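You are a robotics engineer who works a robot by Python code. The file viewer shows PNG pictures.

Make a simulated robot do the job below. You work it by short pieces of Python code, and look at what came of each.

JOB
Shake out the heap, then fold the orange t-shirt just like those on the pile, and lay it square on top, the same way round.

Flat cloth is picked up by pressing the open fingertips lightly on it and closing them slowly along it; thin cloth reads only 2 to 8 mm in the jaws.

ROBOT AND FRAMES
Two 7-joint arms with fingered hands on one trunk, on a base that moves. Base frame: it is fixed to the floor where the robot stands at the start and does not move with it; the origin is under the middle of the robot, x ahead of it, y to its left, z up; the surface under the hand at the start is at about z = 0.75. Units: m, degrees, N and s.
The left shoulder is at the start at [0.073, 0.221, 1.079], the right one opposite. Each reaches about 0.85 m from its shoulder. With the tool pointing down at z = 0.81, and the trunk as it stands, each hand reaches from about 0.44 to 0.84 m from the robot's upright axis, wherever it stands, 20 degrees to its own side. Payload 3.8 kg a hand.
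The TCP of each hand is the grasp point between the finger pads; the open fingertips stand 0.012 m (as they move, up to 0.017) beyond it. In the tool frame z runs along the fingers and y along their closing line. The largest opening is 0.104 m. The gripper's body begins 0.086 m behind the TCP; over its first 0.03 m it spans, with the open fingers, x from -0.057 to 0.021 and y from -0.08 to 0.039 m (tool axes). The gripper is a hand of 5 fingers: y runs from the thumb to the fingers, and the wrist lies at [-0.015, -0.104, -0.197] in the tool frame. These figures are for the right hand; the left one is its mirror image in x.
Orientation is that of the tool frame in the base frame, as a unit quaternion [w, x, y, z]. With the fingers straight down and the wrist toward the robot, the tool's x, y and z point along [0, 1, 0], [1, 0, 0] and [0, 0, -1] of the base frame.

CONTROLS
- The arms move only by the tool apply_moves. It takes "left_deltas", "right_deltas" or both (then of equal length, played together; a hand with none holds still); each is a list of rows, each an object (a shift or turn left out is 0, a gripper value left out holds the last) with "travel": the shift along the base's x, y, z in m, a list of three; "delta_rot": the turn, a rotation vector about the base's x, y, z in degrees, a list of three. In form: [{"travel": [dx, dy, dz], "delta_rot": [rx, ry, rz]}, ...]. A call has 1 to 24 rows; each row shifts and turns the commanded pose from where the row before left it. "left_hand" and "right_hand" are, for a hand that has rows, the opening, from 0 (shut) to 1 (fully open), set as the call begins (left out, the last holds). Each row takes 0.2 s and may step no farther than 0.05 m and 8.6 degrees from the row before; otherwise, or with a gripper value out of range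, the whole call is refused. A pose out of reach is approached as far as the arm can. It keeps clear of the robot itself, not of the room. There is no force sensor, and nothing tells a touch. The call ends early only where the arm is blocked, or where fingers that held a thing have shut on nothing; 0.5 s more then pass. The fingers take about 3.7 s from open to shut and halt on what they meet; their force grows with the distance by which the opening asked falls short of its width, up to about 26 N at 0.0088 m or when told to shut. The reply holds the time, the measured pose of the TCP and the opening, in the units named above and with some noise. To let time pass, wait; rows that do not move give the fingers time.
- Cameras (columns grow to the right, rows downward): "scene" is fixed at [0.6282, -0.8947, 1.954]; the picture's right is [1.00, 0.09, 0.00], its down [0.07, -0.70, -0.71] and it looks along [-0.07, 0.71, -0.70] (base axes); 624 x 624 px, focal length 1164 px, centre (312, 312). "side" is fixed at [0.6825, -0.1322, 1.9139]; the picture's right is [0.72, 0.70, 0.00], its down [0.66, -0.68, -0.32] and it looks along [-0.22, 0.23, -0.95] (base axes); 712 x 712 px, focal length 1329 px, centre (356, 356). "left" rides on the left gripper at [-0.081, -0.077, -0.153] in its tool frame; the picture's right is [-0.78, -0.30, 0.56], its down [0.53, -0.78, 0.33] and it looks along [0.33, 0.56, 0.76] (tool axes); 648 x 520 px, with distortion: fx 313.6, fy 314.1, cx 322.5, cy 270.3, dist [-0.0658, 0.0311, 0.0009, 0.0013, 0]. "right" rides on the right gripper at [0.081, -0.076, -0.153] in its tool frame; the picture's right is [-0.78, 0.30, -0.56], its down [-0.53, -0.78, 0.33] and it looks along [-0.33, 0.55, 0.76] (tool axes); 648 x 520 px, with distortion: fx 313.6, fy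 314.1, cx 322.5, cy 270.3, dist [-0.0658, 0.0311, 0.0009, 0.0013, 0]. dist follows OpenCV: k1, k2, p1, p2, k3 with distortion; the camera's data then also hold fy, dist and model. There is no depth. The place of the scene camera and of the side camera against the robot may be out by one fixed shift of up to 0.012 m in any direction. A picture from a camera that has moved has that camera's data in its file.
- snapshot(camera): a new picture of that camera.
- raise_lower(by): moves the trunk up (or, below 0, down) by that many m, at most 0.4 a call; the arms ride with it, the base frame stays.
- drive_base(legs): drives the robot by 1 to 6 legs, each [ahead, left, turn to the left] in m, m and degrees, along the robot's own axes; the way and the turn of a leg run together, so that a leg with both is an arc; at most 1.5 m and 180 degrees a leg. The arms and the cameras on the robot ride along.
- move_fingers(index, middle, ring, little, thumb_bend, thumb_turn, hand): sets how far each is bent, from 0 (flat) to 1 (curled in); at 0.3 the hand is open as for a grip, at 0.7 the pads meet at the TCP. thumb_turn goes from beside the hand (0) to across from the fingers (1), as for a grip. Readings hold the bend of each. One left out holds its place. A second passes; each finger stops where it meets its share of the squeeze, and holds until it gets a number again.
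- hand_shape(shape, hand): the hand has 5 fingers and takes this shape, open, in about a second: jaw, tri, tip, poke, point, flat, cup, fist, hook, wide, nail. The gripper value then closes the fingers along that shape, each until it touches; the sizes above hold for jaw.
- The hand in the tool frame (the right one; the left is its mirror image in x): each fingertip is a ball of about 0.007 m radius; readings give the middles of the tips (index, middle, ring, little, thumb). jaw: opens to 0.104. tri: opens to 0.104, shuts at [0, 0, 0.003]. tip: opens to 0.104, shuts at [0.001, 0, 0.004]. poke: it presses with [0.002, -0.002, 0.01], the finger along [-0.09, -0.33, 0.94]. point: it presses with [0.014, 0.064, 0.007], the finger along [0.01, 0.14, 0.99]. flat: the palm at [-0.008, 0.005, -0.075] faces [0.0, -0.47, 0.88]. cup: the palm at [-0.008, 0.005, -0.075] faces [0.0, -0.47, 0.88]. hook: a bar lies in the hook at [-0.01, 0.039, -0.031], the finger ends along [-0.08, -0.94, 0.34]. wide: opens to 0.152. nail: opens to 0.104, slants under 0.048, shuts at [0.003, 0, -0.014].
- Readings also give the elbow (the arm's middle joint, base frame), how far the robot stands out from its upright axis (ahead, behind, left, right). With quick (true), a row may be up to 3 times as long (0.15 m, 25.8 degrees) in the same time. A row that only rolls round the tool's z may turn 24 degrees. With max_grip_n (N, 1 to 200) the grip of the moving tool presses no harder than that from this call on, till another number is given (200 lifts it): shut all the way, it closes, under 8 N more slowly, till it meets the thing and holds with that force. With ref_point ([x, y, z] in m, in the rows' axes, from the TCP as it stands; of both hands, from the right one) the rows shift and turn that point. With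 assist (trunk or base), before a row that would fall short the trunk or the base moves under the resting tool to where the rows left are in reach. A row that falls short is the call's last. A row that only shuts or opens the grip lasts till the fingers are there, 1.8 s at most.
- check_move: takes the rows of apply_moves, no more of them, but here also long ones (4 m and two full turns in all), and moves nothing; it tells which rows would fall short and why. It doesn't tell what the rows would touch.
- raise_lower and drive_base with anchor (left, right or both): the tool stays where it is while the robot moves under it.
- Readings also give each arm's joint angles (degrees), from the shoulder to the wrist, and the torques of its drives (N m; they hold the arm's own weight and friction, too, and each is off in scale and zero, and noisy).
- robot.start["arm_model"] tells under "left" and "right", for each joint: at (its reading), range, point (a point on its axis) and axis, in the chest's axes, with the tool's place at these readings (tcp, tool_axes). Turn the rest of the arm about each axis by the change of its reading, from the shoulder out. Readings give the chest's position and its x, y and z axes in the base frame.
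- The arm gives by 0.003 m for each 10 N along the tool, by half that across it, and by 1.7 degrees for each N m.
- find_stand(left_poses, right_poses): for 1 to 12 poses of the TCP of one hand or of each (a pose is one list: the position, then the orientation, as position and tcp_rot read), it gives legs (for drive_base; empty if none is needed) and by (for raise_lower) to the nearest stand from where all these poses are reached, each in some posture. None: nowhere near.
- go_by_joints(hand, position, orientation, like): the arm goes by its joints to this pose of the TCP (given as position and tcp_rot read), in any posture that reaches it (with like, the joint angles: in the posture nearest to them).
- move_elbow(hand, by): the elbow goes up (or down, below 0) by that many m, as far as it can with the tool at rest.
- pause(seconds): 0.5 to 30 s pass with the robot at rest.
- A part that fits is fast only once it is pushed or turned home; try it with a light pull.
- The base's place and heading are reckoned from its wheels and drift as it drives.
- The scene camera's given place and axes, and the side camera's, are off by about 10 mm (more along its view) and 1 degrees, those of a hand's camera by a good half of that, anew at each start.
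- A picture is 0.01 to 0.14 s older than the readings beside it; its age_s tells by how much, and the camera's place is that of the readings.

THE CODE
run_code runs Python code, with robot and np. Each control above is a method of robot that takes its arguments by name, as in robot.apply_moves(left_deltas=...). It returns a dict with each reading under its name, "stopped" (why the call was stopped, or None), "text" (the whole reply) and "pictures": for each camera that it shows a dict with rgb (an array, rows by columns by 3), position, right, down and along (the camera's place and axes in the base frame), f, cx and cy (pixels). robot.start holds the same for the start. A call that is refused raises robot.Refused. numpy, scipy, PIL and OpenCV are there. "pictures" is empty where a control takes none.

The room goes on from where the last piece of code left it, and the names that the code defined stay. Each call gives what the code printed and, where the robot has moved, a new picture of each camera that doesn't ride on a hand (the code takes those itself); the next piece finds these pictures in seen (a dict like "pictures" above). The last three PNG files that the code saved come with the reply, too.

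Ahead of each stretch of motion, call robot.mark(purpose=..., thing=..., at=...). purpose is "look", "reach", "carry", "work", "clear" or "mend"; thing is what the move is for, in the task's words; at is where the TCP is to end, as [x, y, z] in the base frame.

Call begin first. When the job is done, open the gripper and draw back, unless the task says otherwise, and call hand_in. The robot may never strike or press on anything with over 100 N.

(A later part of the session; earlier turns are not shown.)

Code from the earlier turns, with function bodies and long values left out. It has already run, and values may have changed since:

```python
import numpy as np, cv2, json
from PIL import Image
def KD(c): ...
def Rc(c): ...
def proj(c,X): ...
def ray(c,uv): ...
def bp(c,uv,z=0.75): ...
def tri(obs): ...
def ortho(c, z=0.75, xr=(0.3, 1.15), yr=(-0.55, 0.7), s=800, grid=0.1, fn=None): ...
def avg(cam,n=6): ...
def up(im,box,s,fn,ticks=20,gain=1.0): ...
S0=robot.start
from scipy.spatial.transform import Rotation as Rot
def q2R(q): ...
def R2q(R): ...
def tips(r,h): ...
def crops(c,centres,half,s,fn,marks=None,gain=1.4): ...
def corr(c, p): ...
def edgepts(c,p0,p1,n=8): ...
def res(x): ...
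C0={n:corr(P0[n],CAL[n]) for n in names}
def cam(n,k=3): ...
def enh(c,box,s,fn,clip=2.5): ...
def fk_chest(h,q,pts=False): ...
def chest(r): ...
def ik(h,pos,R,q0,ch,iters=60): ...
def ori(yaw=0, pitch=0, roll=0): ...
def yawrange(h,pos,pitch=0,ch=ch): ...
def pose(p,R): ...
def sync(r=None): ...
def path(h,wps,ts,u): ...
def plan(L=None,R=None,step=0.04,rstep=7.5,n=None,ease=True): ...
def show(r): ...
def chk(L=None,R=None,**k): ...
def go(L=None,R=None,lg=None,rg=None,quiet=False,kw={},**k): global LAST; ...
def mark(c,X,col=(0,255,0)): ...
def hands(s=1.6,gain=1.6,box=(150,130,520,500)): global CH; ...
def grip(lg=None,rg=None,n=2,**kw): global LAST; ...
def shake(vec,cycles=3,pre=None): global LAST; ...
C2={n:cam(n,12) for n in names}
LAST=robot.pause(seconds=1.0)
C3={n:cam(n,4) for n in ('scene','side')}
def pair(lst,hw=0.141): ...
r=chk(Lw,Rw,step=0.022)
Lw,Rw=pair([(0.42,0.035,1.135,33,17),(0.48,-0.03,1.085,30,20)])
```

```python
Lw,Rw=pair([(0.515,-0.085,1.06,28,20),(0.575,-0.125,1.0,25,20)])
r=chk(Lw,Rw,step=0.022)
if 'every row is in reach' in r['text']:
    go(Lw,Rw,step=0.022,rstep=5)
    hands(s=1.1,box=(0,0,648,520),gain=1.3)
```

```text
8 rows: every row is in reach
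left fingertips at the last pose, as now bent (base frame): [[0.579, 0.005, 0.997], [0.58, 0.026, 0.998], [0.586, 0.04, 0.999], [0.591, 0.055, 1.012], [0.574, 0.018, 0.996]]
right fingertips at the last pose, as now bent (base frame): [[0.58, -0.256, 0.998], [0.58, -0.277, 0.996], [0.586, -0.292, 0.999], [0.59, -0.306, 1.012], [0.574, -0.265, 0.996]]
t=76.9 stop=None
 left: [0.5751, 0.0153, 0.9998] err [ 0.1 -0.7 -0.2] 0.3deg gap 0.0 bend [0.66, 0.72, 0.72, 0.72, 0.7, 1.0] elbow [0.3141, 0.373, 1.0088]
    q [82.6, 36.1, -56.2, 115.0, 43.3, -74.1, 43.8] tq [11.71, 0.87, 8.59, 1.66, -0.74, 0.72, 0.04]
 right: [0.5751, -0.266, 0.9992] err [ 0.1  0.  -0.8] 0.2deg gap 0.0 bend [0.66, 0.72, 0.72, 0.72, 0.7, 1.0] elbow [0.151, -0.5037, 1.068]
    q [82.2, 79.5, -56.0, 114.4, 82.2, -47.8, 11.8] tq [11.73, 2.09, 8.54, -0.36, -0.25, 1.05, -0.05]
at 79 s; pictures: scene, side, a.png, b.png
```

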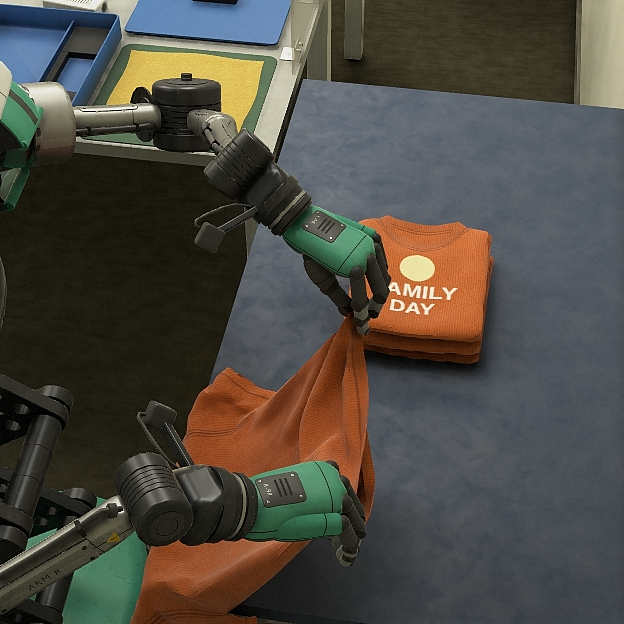

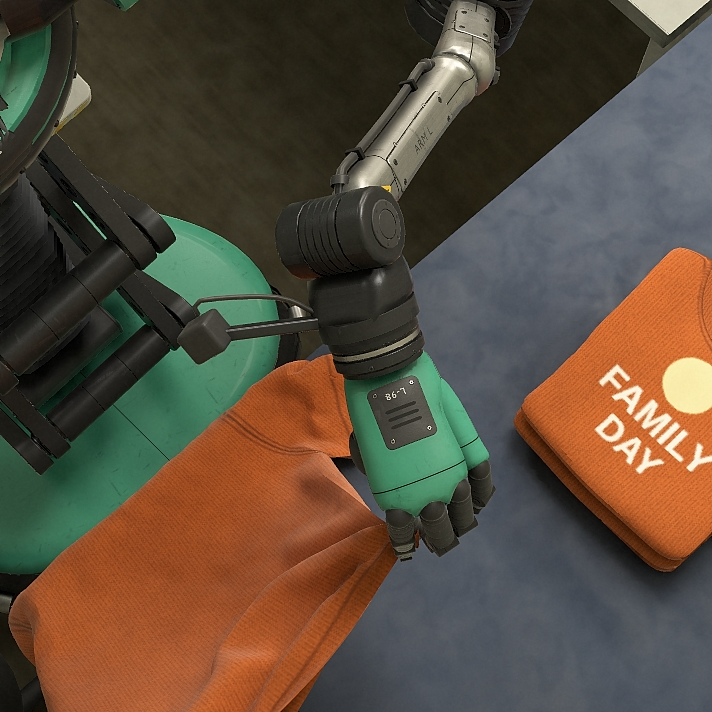

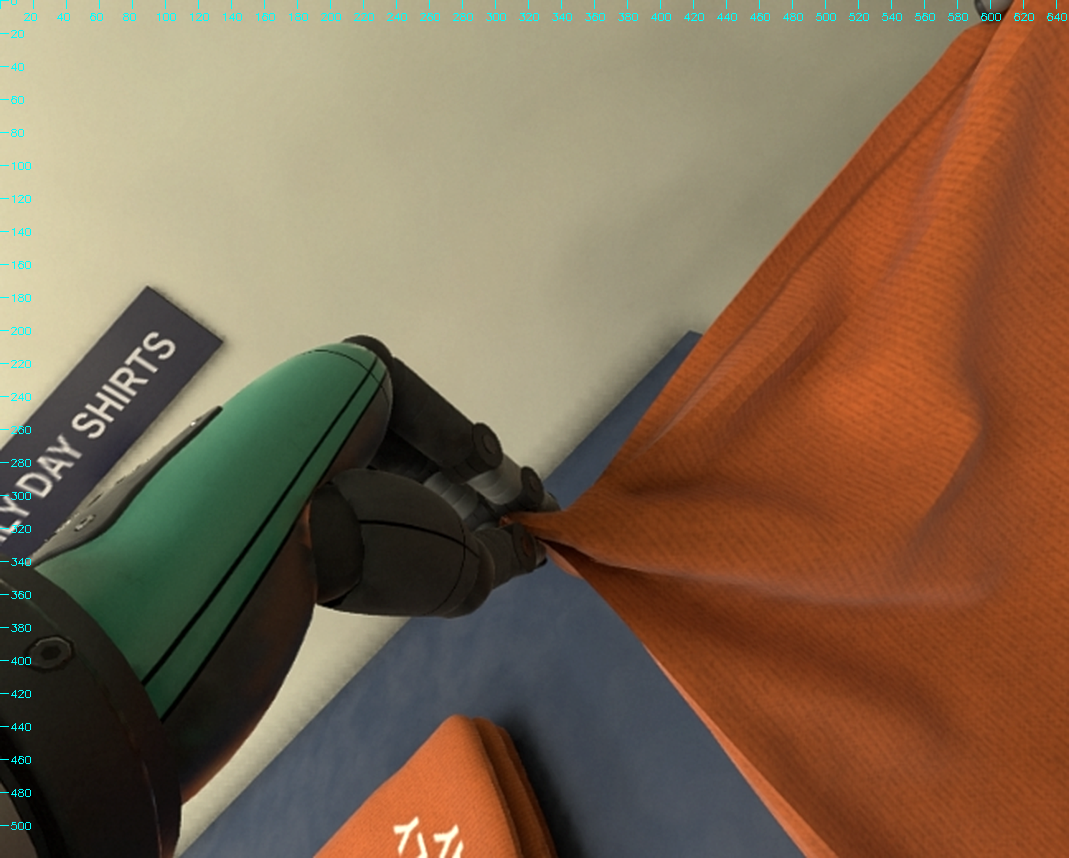

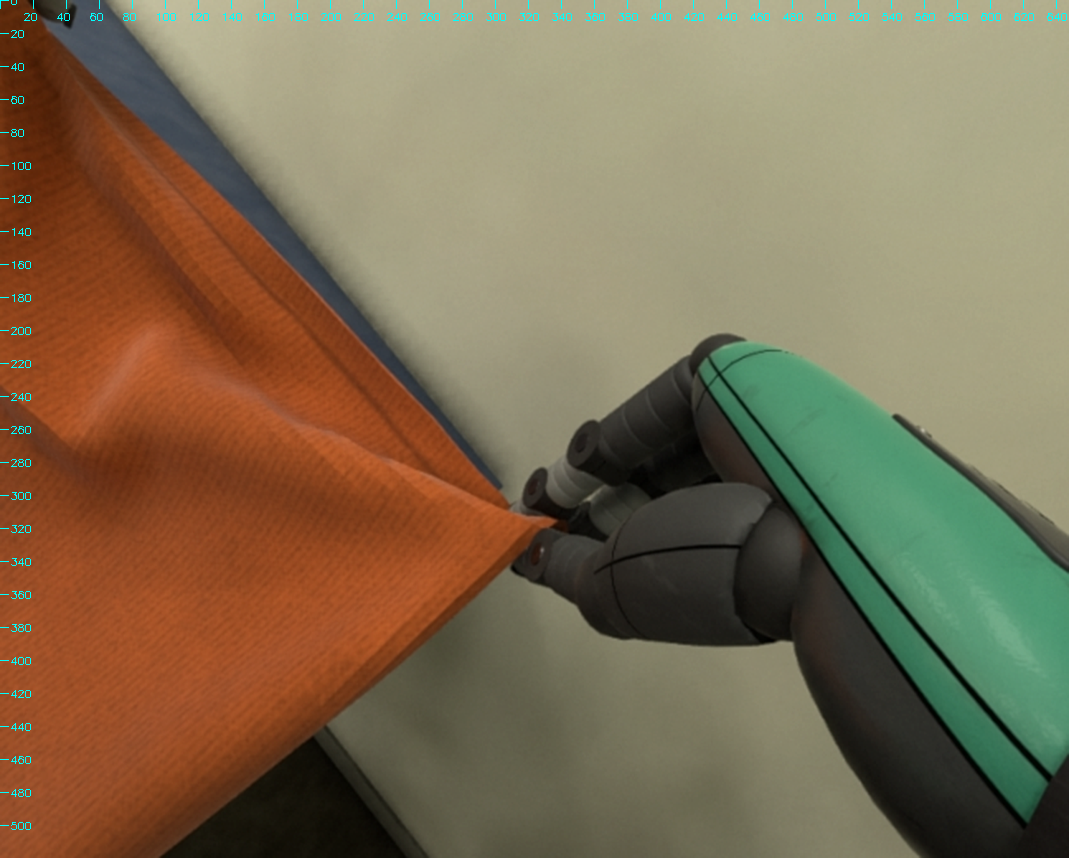

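```python
Lw,Rw=pair([(0.635,-0.105,0.945,24,20),(0.69,-0.02,0.905,22,20)])
r=chk(Lw,Rw,step=0.022)
if 'every row is in reach' in r['text']:
    go(Lw,Rw,step=0.022,rstep=5)
    hands(s=1.1,box=(0,0,648,520),gain=1.3)
```

```text
9 rows: every row is in reach
left fingertips at the last pose, as now bent (base frame): [[0.694, 0.11, 0.902], [0.695, 0.132, 0.903], [0.7, 0.146, 0.904], [0.704, 0.161, 0.917], [0.689, 0.123, 0.901]]
right fingertips at the last pose, as now bent (base frame): [[0.696, -0.151, 0.903], [0.695, -0.172, 0.901], [0.7, -0.187, 0.904], [0.703, -0.202, 0.917], [0.689, -0.16, 0.902]]
t=81.2 stop=None
 left: [0.6907, 0.12, 0.9045] err [ 0.7 -1.  -0.5] 0.2deg gap 0.0 bend [0.66, 0.72, 0.72, 0.72, 0.7, 1.0] elbow [0.29, 0.3968, 0.9891]
    q [76.2, 41.8, -58.7, 92.8, 47.5, -50.4, 27.2] tq [13.04, 2.25, 9.19, 2.79, -0.53, 0.71, 0.07]
 right: [0.6907, -0.1609, 0.9053] err [0.7 0.1 0.3] 0.2deg gap 0.0 bend [0.66, 0.72, 0.72, 0.72, 0.7, 1.0] elbow [0.274, -0.424, 1.0138]
    q [81.3, 49.2, -65.7, 93.0, 54.9, -44.4, 25.9] tq [16.35, 1.61, 8.44, 1.75, -0.29, 1.11, -0.05]
at 82 s; pictures: scene, side, a.png, b.png
```

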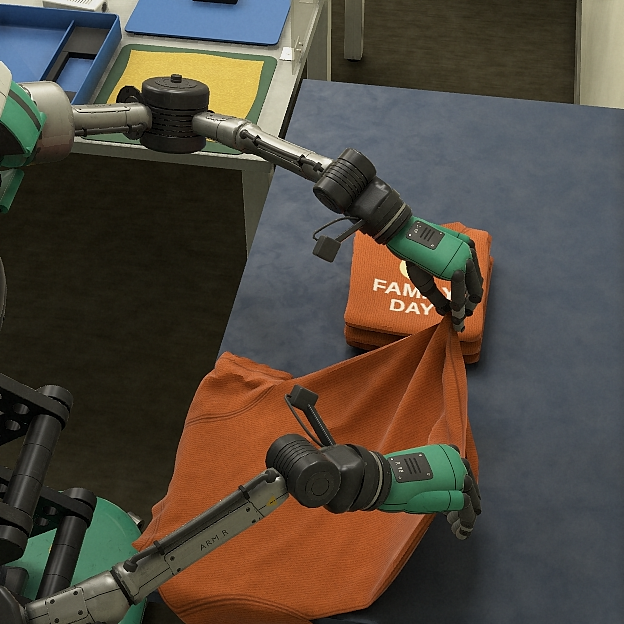

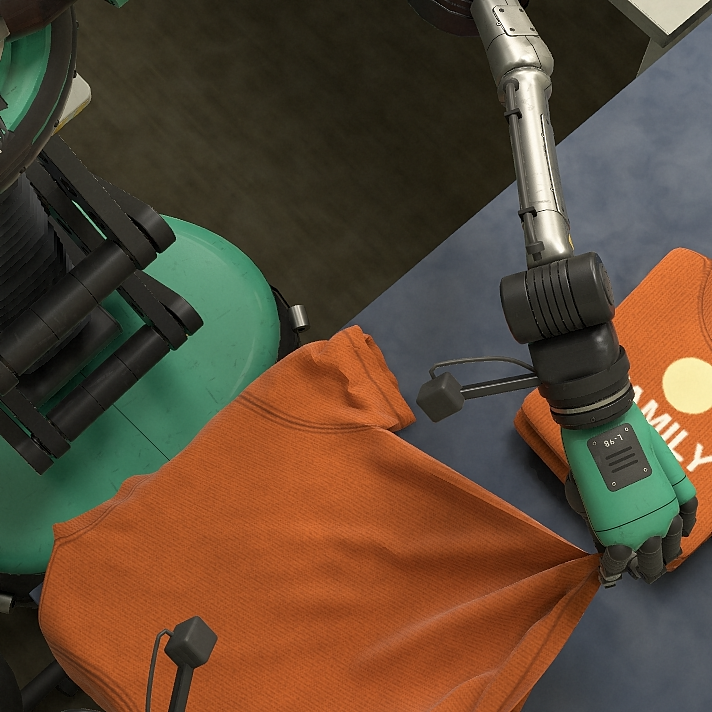

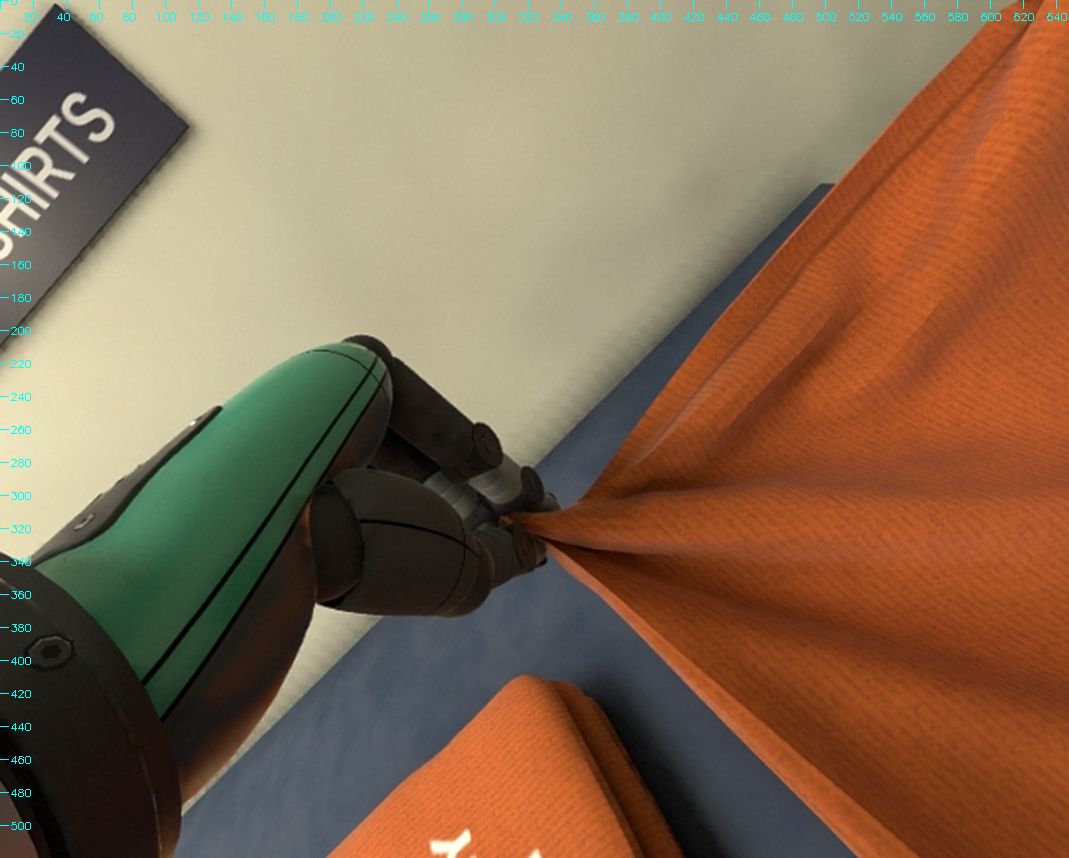

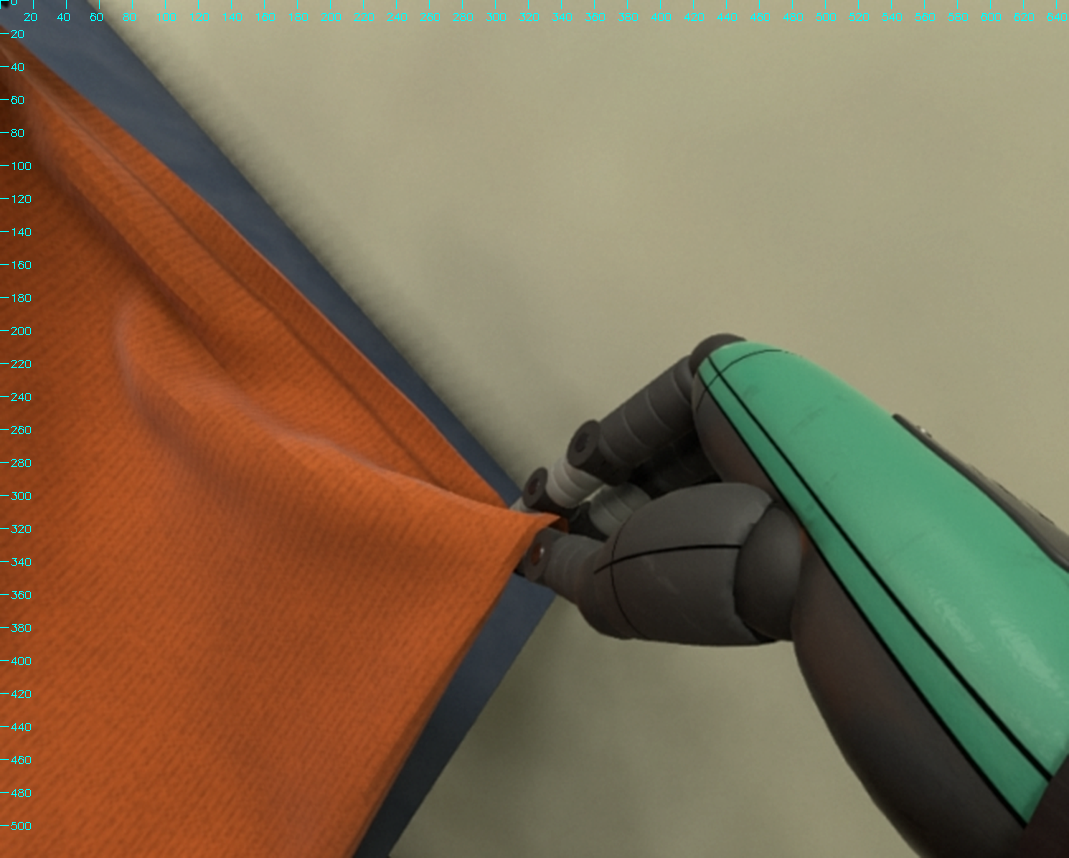

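```python
def topview(z=0.756,xr=(0.28,0.92),yr=(-0.32,0.34),s=1500,k=3):
    global CS
    CS={n:cam(n,k) for n in ('scene','side')}
    ortho(CS['scene'],z,xr,yr,s,0.05,'a.png');ortho(CS['side'],z,xr,yr,s,0.05,'b.png')
topview()
```

```text
at 82 s; pictures: a.png, b.png
```

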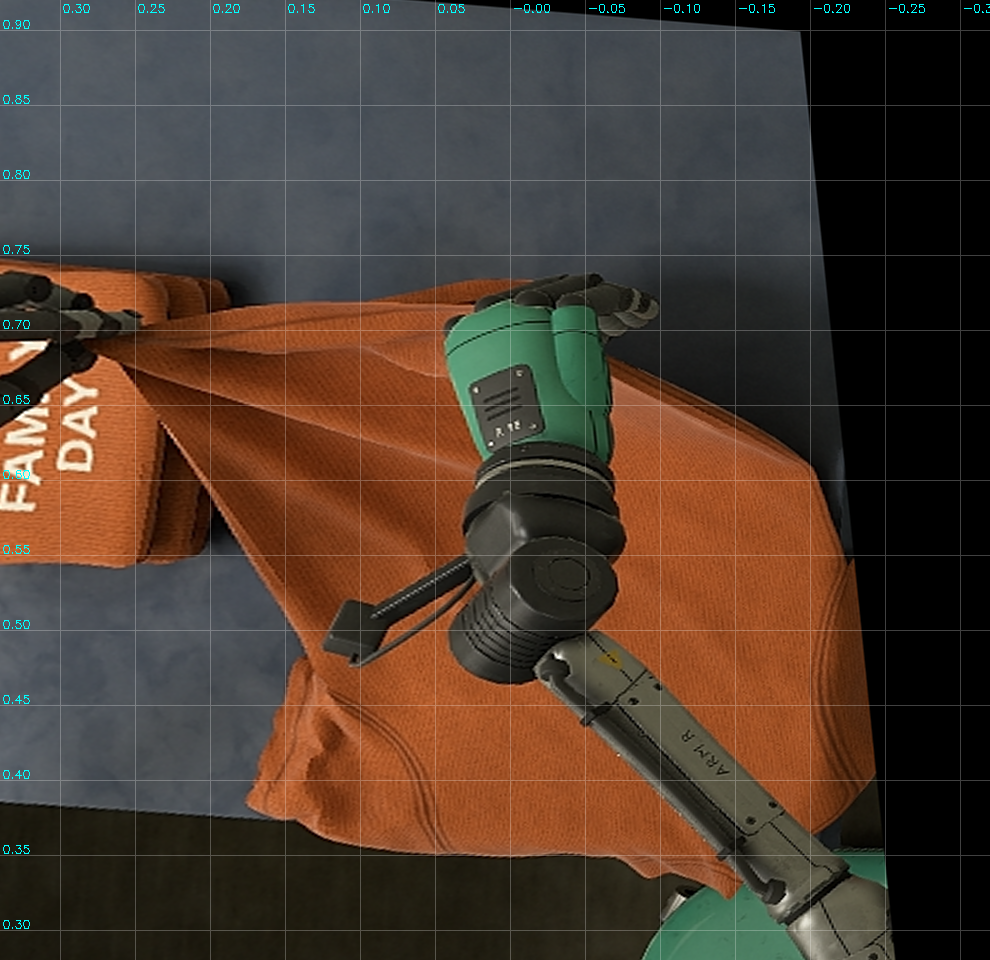

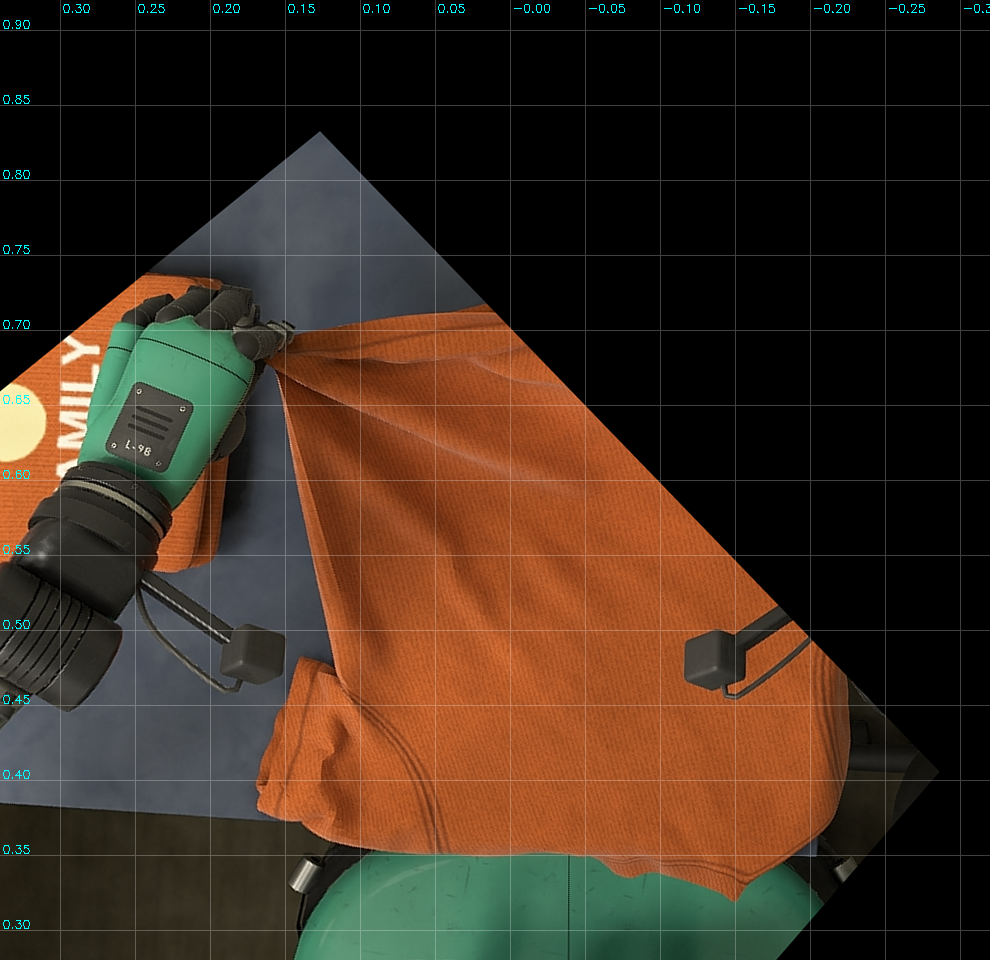

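```python
Lw=[([0.745,0.165,0.885],ori(-24,20)),([0.79,0.18,0.85],ori(-25,20))]
Rw=[([0.72,-0.115,0.885],ori(18,20)),([0.755,-0.099,0.85],ori(15,20))]
r=chk(Lw,Rw,step=0.02)
if 'every row is in reach' in r['text']:
    go(Lw,Rw,step=0.02,rstep=5)
    topview()
```

```text
7 rows: every row is in reach
left fingertips at the last pose, as now bent (base frame): [[0.794, 0.169, 0.847], [0.795, 0.191, 0.848], [0.801, 0.204, 0.849], [0.807, 0.22, 0.862], [0.79, 0.182, 0.846]]
right fingertips at the last pose, as now bent (base frame): [[0.762, -0.09, 0.848], [0.759, -0.11, 0.846], [0.762, -0.126, 0.849], [0.763, -0.141, 0.862], [0.754, -0.098, 0.847]]
t=83.9 stop=None
 left: [0.7904, 0.1796, 0.8496] err [ 0.4 -0.4 -0.4] 0.2deg gap 0.0 bend [0.66, 0.72, 0.72, 0.72, 0.7, 1.0] elbow [0.326, 0.3389, 0.9901]
    q [79.6, 28.5, -56.8, 53.3, 71.0, -37.7, -12.1] tq [15.79, 1.17, 6.7, 3.76, -0.06, 1.03, 0.07]
 right: [0.7554, -0.0986, 0.8504] err [0.4 0.4 0.4] 0.4deg gap 0.0 bend [0.66, 0.72, 0.72, 0.72, 0.7, 1.0] elbow [0.327, -0.3399, 0.9928]
    q [81.4, 29.3, -69.3, 71.8, 40.3, -42.5, 35.8] tq [19.14, 0.67, 7.44, 2.13, -0.42, 0.89, -0.03]
at 84 s; pictures: scene, side, a.png, b.png
```

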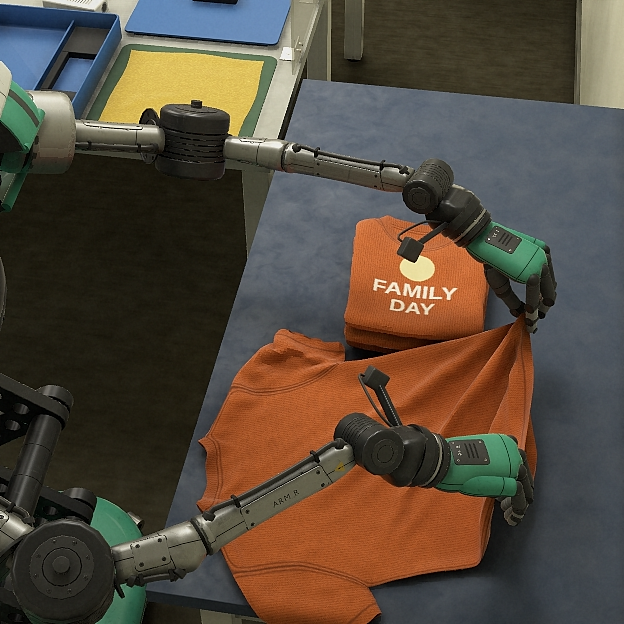

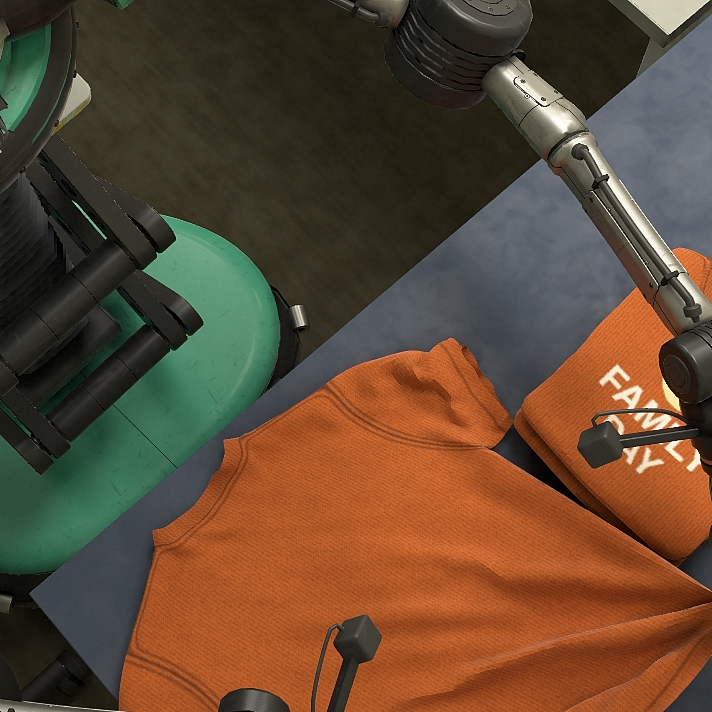

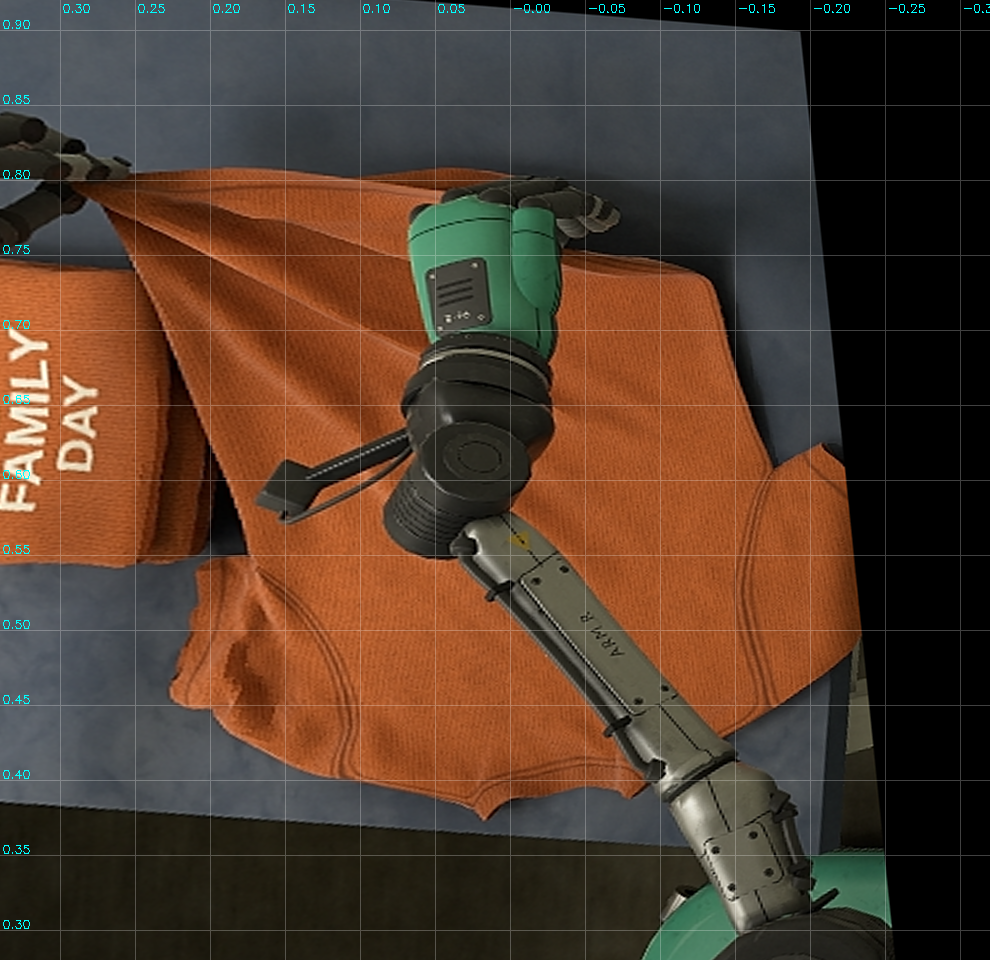

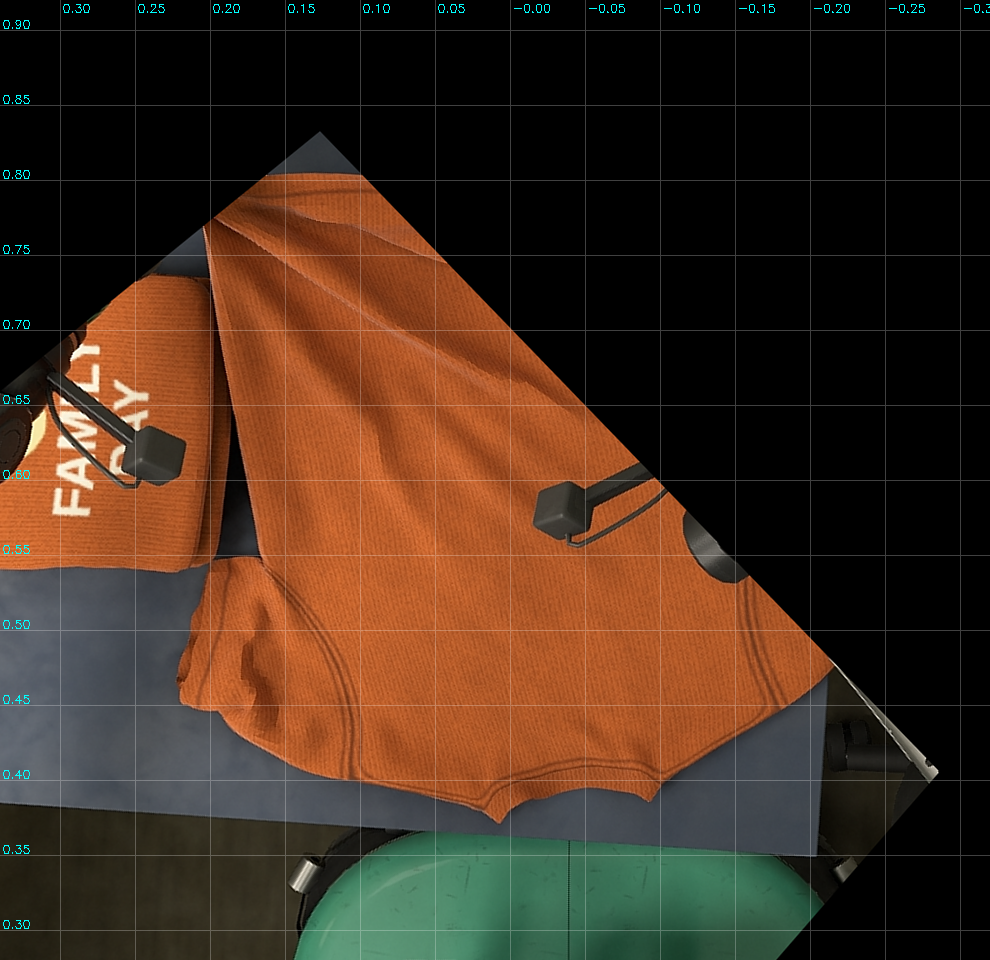

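```python
for pit in (20,28,35):
    Lw=[([0.803,0.165,0.81],ori(-20,18)),([0.813,0.156,0.772],ori(-20,15))]
    Rw=[([0.82,-0.113,0.815],ori(18,pit)),([0.85,-0.123,0.772],ori(22,pit))]
    r=chk(Lw,Rw,step=0.02)
    if 'every row is in reach' in r['text']: break
print(pit)
if 'every row is in reach' in r['text']:
    go(Lw,Rw,step=0.02,rstep=5)
    topview(xr=(0.3,0.94))
    CH={h:cam(h) for h in ('left','right')}
    Image.fromarray(np.hstack([CH['left']['rgb'],CH['right']['rgb']])).save('c.png')
```

```text
7 rows: right hand would fall short: row 6, 7 (row 6: the arm is stretched; short by 0.016 m and 1.0 degrees; the last pose is in reach with the trunk moved by -0.15 m; with assist the robot looks for a place from which the rows are in reach)
left fingertips at the last pose, as now bent (base frame): [[0.817, 0.146, 0.769], [0.817, 0.167, 0.77], [0.822, 0.181, 0.771], [0.827, 0.196, 0.784], [0.812, 0.158, 0.768]]
right fingertips at the last pose, as now bent (base frame): [[0.856, -0.113, 0.77], [0.855, -0.134, 0.768], [0.86, -0.149, 0.771], [0.864, -0.164, 0.784], [0.849, -0.122, 0.769]]
7 rows: right hand would fall short: row 6, 7 (row 6: the arm is stretched; short by 0.006 m and 0.0 degrees; the last pose is in reach with the trunk moved by -0.1 m; with assist the robot looks for a place from which the rows are in reach)
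left fingertips at the last pose, as now bent (base frame): [[0.817, 0.146, 0.769], [0.817, 0.167, 0.77], [0.822, 0.181, 0.771], [0.827, 0.196, 0.784], [0.812, 0.158, 0.768]]
right fingertips at the last pose, as now bent (base frame): [[0.856, -0.113, 0.771], [0.856, -0.133, 0.768], [0.86, -0.149, 0.771], [0.862, -0.164, 0.783], [0.85, -0.122, 0.769]]
7 rows: right hand would fall short: row 7 (row 7: the arm is stretched; short by 0.013 m and 1.0 degrees; the last pose is in reach with the trunk moved by -0.1 m; with assist the robot looks for a place from which the rows are in reach)
left fingertips at the last pose, as now bent (base frame): [[0.817, 0.146, 0.769], [0.817, 0.167, 0.77], [0.822, 0.181, 0.771], [0.827, 0.196, 0.784], [0.812, 0.158, 0.768]]
right fingertips at the last pose, as now bent (base frame): [[0.856, -0.113, 0.773], [0.856, -0.133, 0.768], [0.861, -0.149, 0.771], [0.861, -0.165, 0.783], [0.85, -0.122, 0.769]]
35
at 84 s; pictures: scene, side
```

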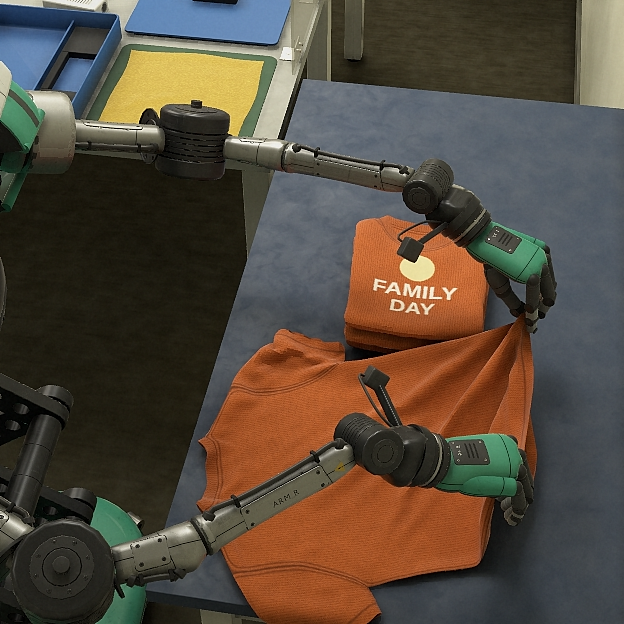

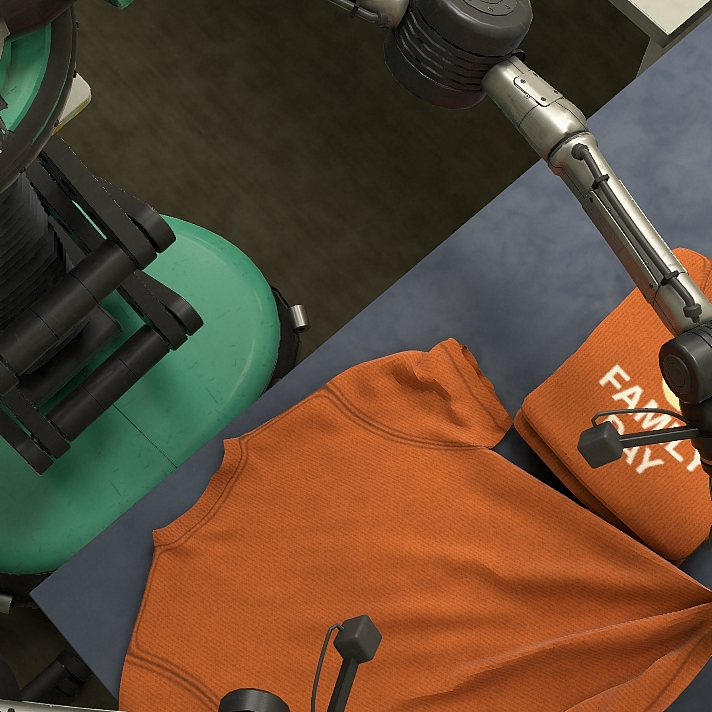

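```python
for z in (0.2,0.27): print(z,bp(C0['side'],[(165,215),(230,243),(270,290),(279,335),(265,390),(140,505),(20,572),(305,318),(297,355)],z)[:,:2].round(3).tolist())
print('rear',bp(C0['scene'],[(100,499),(135,530),(149,580),(146,620)],0.27)[:,:2].round(3).tolist())
print('knee',bp(CS['side'],[(45,468),(8,455)],0.5).round(3).tolist())
c=C2['right'];print('caster',bp(c,[(62,457),(50,465),(75,462),(58,519)],0.05).round(3).tolist(),'wheel',bp(c,[(29,427),(32,262),(8,225)],0.177).round(3).tolist())
ch0=chest(LAST)
def chest_at(bx,by,th,dz=0):
    Rz=Rot.from_euler('z',th,degrees=True).as_matrix()
    return Rz@(ch0[0]-[0.0033,0.0049,0])+[bx,by,dz],Rz@ch0[1]
def feas(h,p,R,ch):
    best=None
    for q0 in (LAST[h+'_joint angles'],S0[h+'_joint angles'],[80,20,-50,60,70,-60,-30]):
        q,e,el=ik(h,p,R,q0,ch,120)
        if best is None or e<best[1]: best=(q,e,el)
        if e<1e-3:break
    return best
tests=[('left',[0.795,0.177,0.765],ori(-82,0,10)),('left',[0.812,0.048,0.78],ori(-82,0,10)),('left',[0.84,-0.14,0.765],ori(-82,0,15)),('left',[0.84,-0.14,0.765],ori(-60,0,15)),
('right',[0.85,-0.123,0.772],ori(22,15)),('right',[0.84,-0.14,0.765],ori(98,0,-15)),('right',[0.82,-0.01,0.78],ori(98,0,-15)),
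('right',[0.48,0.21,0.765],ori(90)),('right',[0.56,-0.24,0.765],ori(98)),('left',[0.56,-0.24,0.765],ori(-82)),
('left',[0.39,0.03,0.765],ori(-10)),('right',[0.41,-0.11,0.765],ori(25)),('left',[0.81,0.087,0.79],ori(-10)),('right',[0.83,-0.05,0.79],ori(25))]
for st in [(0.10,0.09,0),(0.12,0.08,-10),(0.12,0.06,-20),(0.13,0.11,0)]:
    ch=chest_at(*st);print(st,[(round(feas(h,p,R,ch)[1],3).item(),int(feas(h,p,R,ch)[0][3])) for h,p,R in tests])
```

```text
0.2 [[-0.072, 0.245], [0.025, 0.278], [0.115, 0.267], [0.17, 0.229], [0.213, 0.161], [0.207, -0.063], [0.16, -0.23], [0.179, 0.272], [0.208, 0.226]]
0.27 [[-0.041, 0.229], [0.052, 0.261], [0.138, 0.251], [0.191, 0.215], [0.232, 0.149], [0.226, -0.066], [0.182, -0.225], [0.199, 0.255], [0.228, 0.211]]
rear [[0.124, 0.245], [0.198, 0.189], [0.241, 0.095], [0.251, 0.022]]
knee [[0.186, -0.119, 0.5], [0.146, -0.137, 0.5]]
caster [[0.259, -0.256, 0.05], [0.239, -0.265, 0.05], [0.283, -0.275, 0.05], [0.256, -0.377, 0.05]] wheel [[0.217, -0.172, 0.177], [0.209, 0.183, 0.177], [0.165, 0.275, 0.177]]
(0.1, 0.09, 0) [(0.0, 39), (0.018, 26), (0.082, 16), (0.074, 19), (0.0, 59), (0.048, 7), (0.019, 8), (0.0, 105), (0.0, 89), (0.029, 47), (0.0, 134), (0.059, 141), (0.0, 54), (0.0, 53)]
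(0.12, 0.08, -10) [(0.0, 67), (0.0, 55), (0.046, 28), (0.036, 25), (0.0, 51), (0.065, 5), (0.041, 5), (0.0, 98), (0.0, 86), (0.0, 68), (0.007, 141), (0.048, 141), (0.0, 78), (0.0, 40)]
(0.12, 0.06, -20) [(0.0, 78), (0.0, 71), (0.0, 32), (0.0, 44), (0.001, 10), (0.098, 27), (0.076, 28), (0.0, 86), (0.0, 76), (0.0, 86), (0.041, 141), (0.018, 141), (0.0, 91), (0.017, 11)]
(0.13, 0.11, 0) [(0.0, 55), (0.0, 30), (0.071, 19), (0.07, 24), (0.0, 70), (0.022, 25), (0.0, 35), (0.0, 114), (0.0, 94), (0.045, 51), (0.0, 133), (0.073, 141), (0.0, 63), (0.0, 66)]
at 84 s; pictures: none, as the robot has not moved
```

```python
tests=[('right',[0.85,-0.123,0.772],ori(15,27)),('left',[0.795,0.177,0.765],ori(-82,0,10)),('left',[0.84,-0.14,0.765],ori(-82,0,30)),('left',[0.84,-0.14,0.765],ori(-65,0,25)),('left',[0.82,-0.01,0.78],ori(-82,0,15)),
('right',[0.47,0.21,0.765],ori(90)),('right',[0.56,-0.24,0.765],ori(98)),('right',[0.52,0.04,0.78],ori(98))]
for st in [(0.14,0.11,-15),(0.14,0.11,-20),(0.14,0.11,-25),(0.16,0.125,-18),(0.16,0.125,-25)]:
    ch=chest_at(*st);o=[feas(h,p,R,ch) for h,p,R in tests];print(st,[(round(b[1],3).item(),int(b[0][3])) for b in o])
r=robot.find_stand(left_poses=[pose(p,R) for h,p,R in tests if h=='left'],right_poses=[pose(p,R) for h,p,R in tests if h=='right']);print(r['text'])
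up(CS['scene']['rgb'],(0,350,200,624),3.5,'a.png',gain=2.2)
print(tri([(CS['side'],(45,468)),(CS['scene'],(50,598))]))
```

```text
(0.14, 0.11, -15) [(0.0, 62), (0.0, 80), (0.0, 36), (0.0, 28), (0.0, 63), (0.0, 104), (0.0, 82), (0.0, 106)]
(0.14, 0.11, -20) [(0.0, 53), (0.0, 85), (0.0, 49), (0.0, 44), (0.0, 70), (0.0, 100), (0.0, 76), (0.0, 101)]
(0.14, 0.11, -25) [(0.0, 41), (0.0, 89), (0.0, 59), (0.0, 55), (0.0, 77), (0.0, 96), (0.0, 70), (0.0, 96)]
(0.16, 0.125, -18) [(0.0, 64), (0.0, 89), (0.0, 48), (0.0, 43), (0.0, 72), (0.0, 108), (0.0, 82), (0.0, 108)]
(0.16, 0.125, -25) [(0.0, 51), (0.0, 95), (0.0, 61), (0.0, 58), (0.0, 81), (0.0, 102), (0.0, 74), (0.0, 101)]
legs: [[0.15, 0.075, 0.0], [0.0, 0.0, -15.0]]
by: -0.1
(array([ 0.1922798 , -0.11830924,  0.55604577]), [0.0128, 0.0128])
at 84 s; pictures: scene, side, a.png
```

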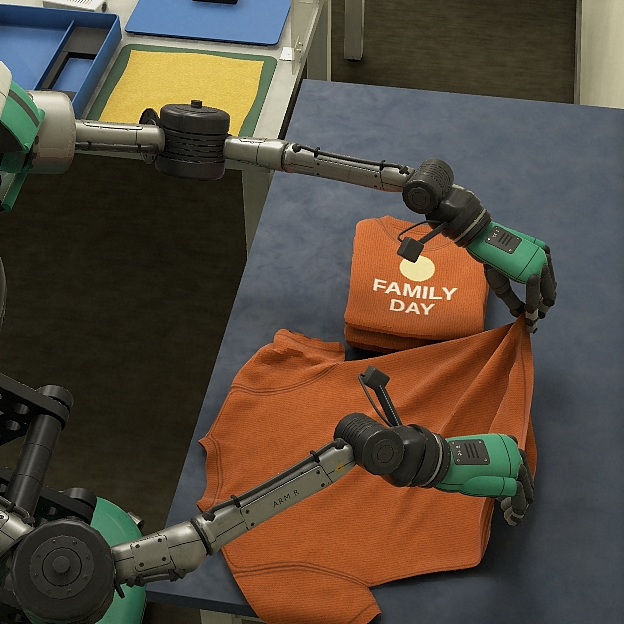

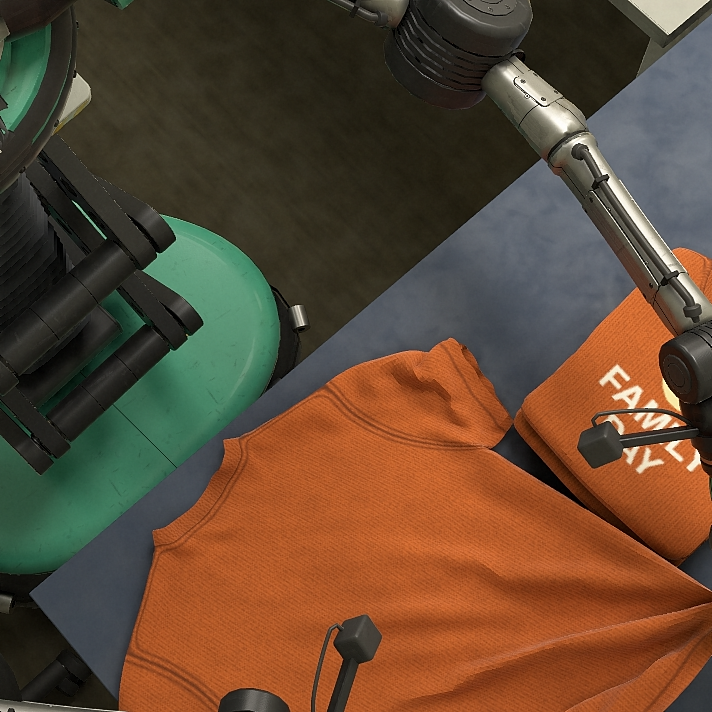

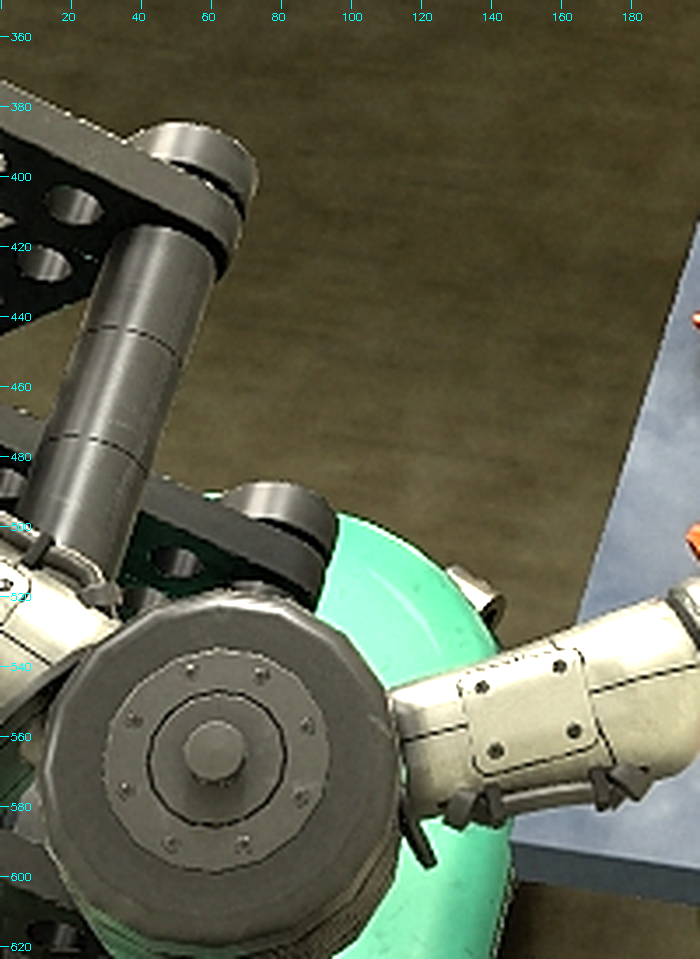

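```python
print('upper knee',tri([(CS['side'],(158,230)),(CS['scene'],(55,392))]))
print('lower knee',tri([(CS['side'],(186,315)),(CS['scene'],(78,494))]))
print(LAST['stands out'],LAST['chest position'])
```

```text
upper knee (array([0.15360705, 0.11763126, 0.70650958]), [0.0045, 0.0045])
lower knee (array([0.15037886, 0.11651014, 0.46548399]), [0.0044, 0.0044])
[0.83, 0.32, 0.42, 0.42] [0.0338, -0.0001, 1.0885]
at 84 s; pictures: none, as the robot has not moved
```

```python
robot.mark(purpose='work',thing='orange t-shirt (step closer and lay the hem down)',at=[0.813,0.156,0.772])
LAST=robot.drive_base(legs=[[0.012,0.07,-10],[0.092,0.06,-12]],anchor='both');show(LAST)
print(LAST['robot x, y, heading'],LAST['chest position'],LAST['stands out'])
sync()
Lw=[([0.803,0.165,0.81],ori(-22,15)),([0.813,0.156,0.772],ori(-25,10))]
Rw=[([0.82,-0.113,0.815],ori(15,22)),([0.85,-0.123,0.772],ori(15,22))]
r=chk(Lw,Rw,step=0.02)
```

```text
t=89.0 stop=None
 left: [0.789, 0.1844, 0.8492] err [-1.   4.4 -0.8] 0.4deg gap 0.0 bend [0.66, 0.72, 0.72, 0.72, 0.7, 1.0] elbow [0.434, 0.519, 1.033]
    q [53.2, 79.0, -50.4, 115.3, 36.9, -40.0, 52.0] tq [8.5, 6.61, 9.34, 1.32, -0.51, 0.58, -0.04]
 right: [0.7559, -0.0946, 0.8489] err [ 0.9  4.4 -1.1] 0.6deg gap 0.0 bend [0.66, 0.72, 0.72, 0.72, 0.7, 1.0] elbow [0.3139, -0.3161, 0.984]
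    q [80.7, 24.7, -73.5, 84.4, 45.4, -41.8, 29.1] tq [18.5, -1.12, 8.09, 2.31, -0.31, 0.97, -0.09]
[0.12, 0.1024, -21.4] [0.1533, 0.0887, 1.0885] [0.7, 0.37, 0.58, 0.39]
7 rows: every row is in reach
left fingertips at the last pose, as now bent (base frame): [[0.815, 0.145, 0.769], [0.817, 0.167, 0.771], [0.823, 0.18, 0.772], [0.83, 0.195, 0.785], [0.811, 0.158, 0.769]]
right fingertips at the last pose, as now bent (base frame): [[0.857, -0.113, 0.77], [0.853, -0.134, 0.769], [0.856, -0.15, 0.772], [0.857, -0.165, 0.784], [0.849, -0.122, 0.771]]
at 90 s; pictures: scene, side
```

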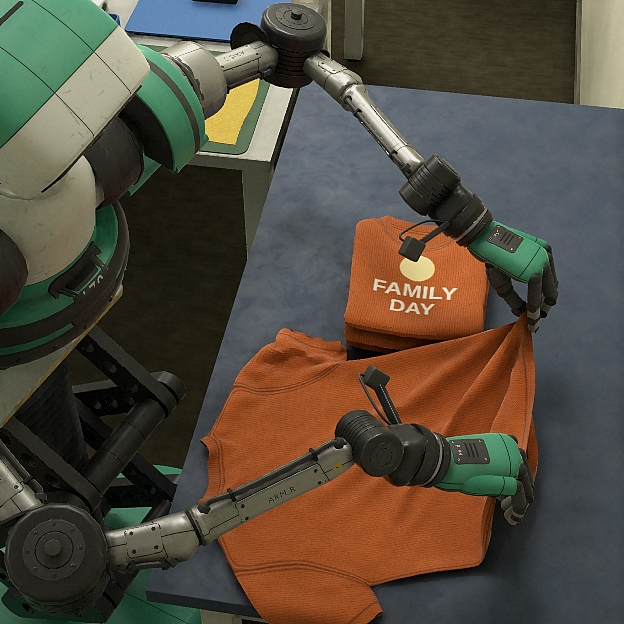

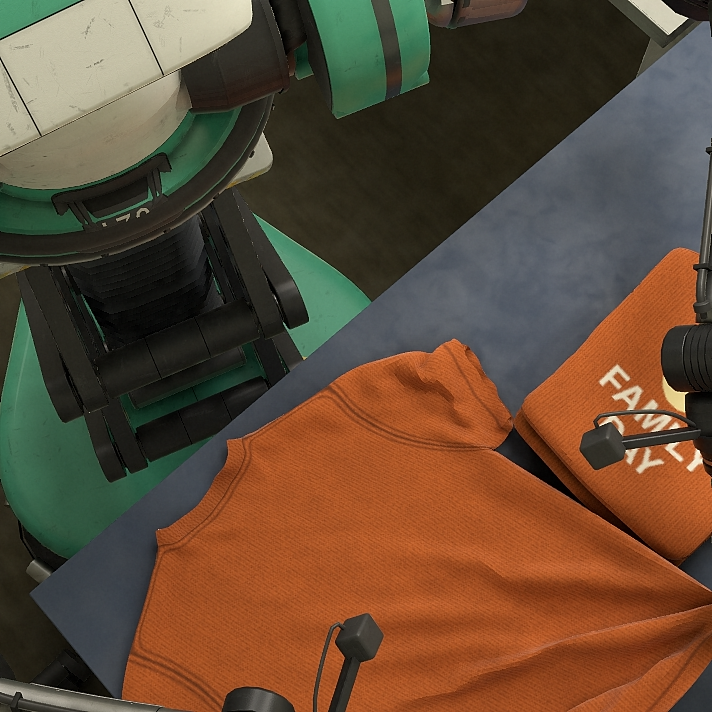

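```python
Lw=[([0.802,0.169,0.81],ori(-22,15)),([0.811,0.16,0.772],ori(-25,10))]
Rw=[([0.82,-0.109,0.815],ori(15,22)),([0.85,-0.119,0.772],ori(15,20))]
go(Lw,Rw,step=0.02,rstep=5)
topview(xr=(0.3,0.94))
CH={h:cam(h) for h in ('left','right')}
Image.fromarray(np.hstack([CH['left']['rgb'],CH['right']['rgb']])).save('c.png')
```

```text
t=94.2 stop=None
 left: [0.8102, 0.1591, 0.7728] err [-0.8 -0.9  0.8] 0.2deg gap 0.0 bend [0.66, 0.72, 0.72, 0.72, 0.7, 1.0] elbow [0.4699, 0.471, 0.983]
    q [56.1, 63.9, -54.3, 100.1, 42.3, -45.9, 39.4] tq [9.57, 6.01, 9.01, 2.22, -0.53, 0.68, 0.01]
 right: [0.8493, -0.1189, 0.7721] err [-0.7  0.1  0.1] 0.1deg gap 0.0 bend [0.66, 0.72, 0.72, 0.72, 0.7, 1.0] elbow [0.3709, -0.2142, 0.9809]
    q [81.2, 1.5, -72.5, 35.9, 71.4, -25.3, -8.7] tq [21.03, -1.21, 4.5, 3.25, 0.06, 1.28, -0.03]
at 94 s; pictures: scene, side, a.png, b.png, c.png
```

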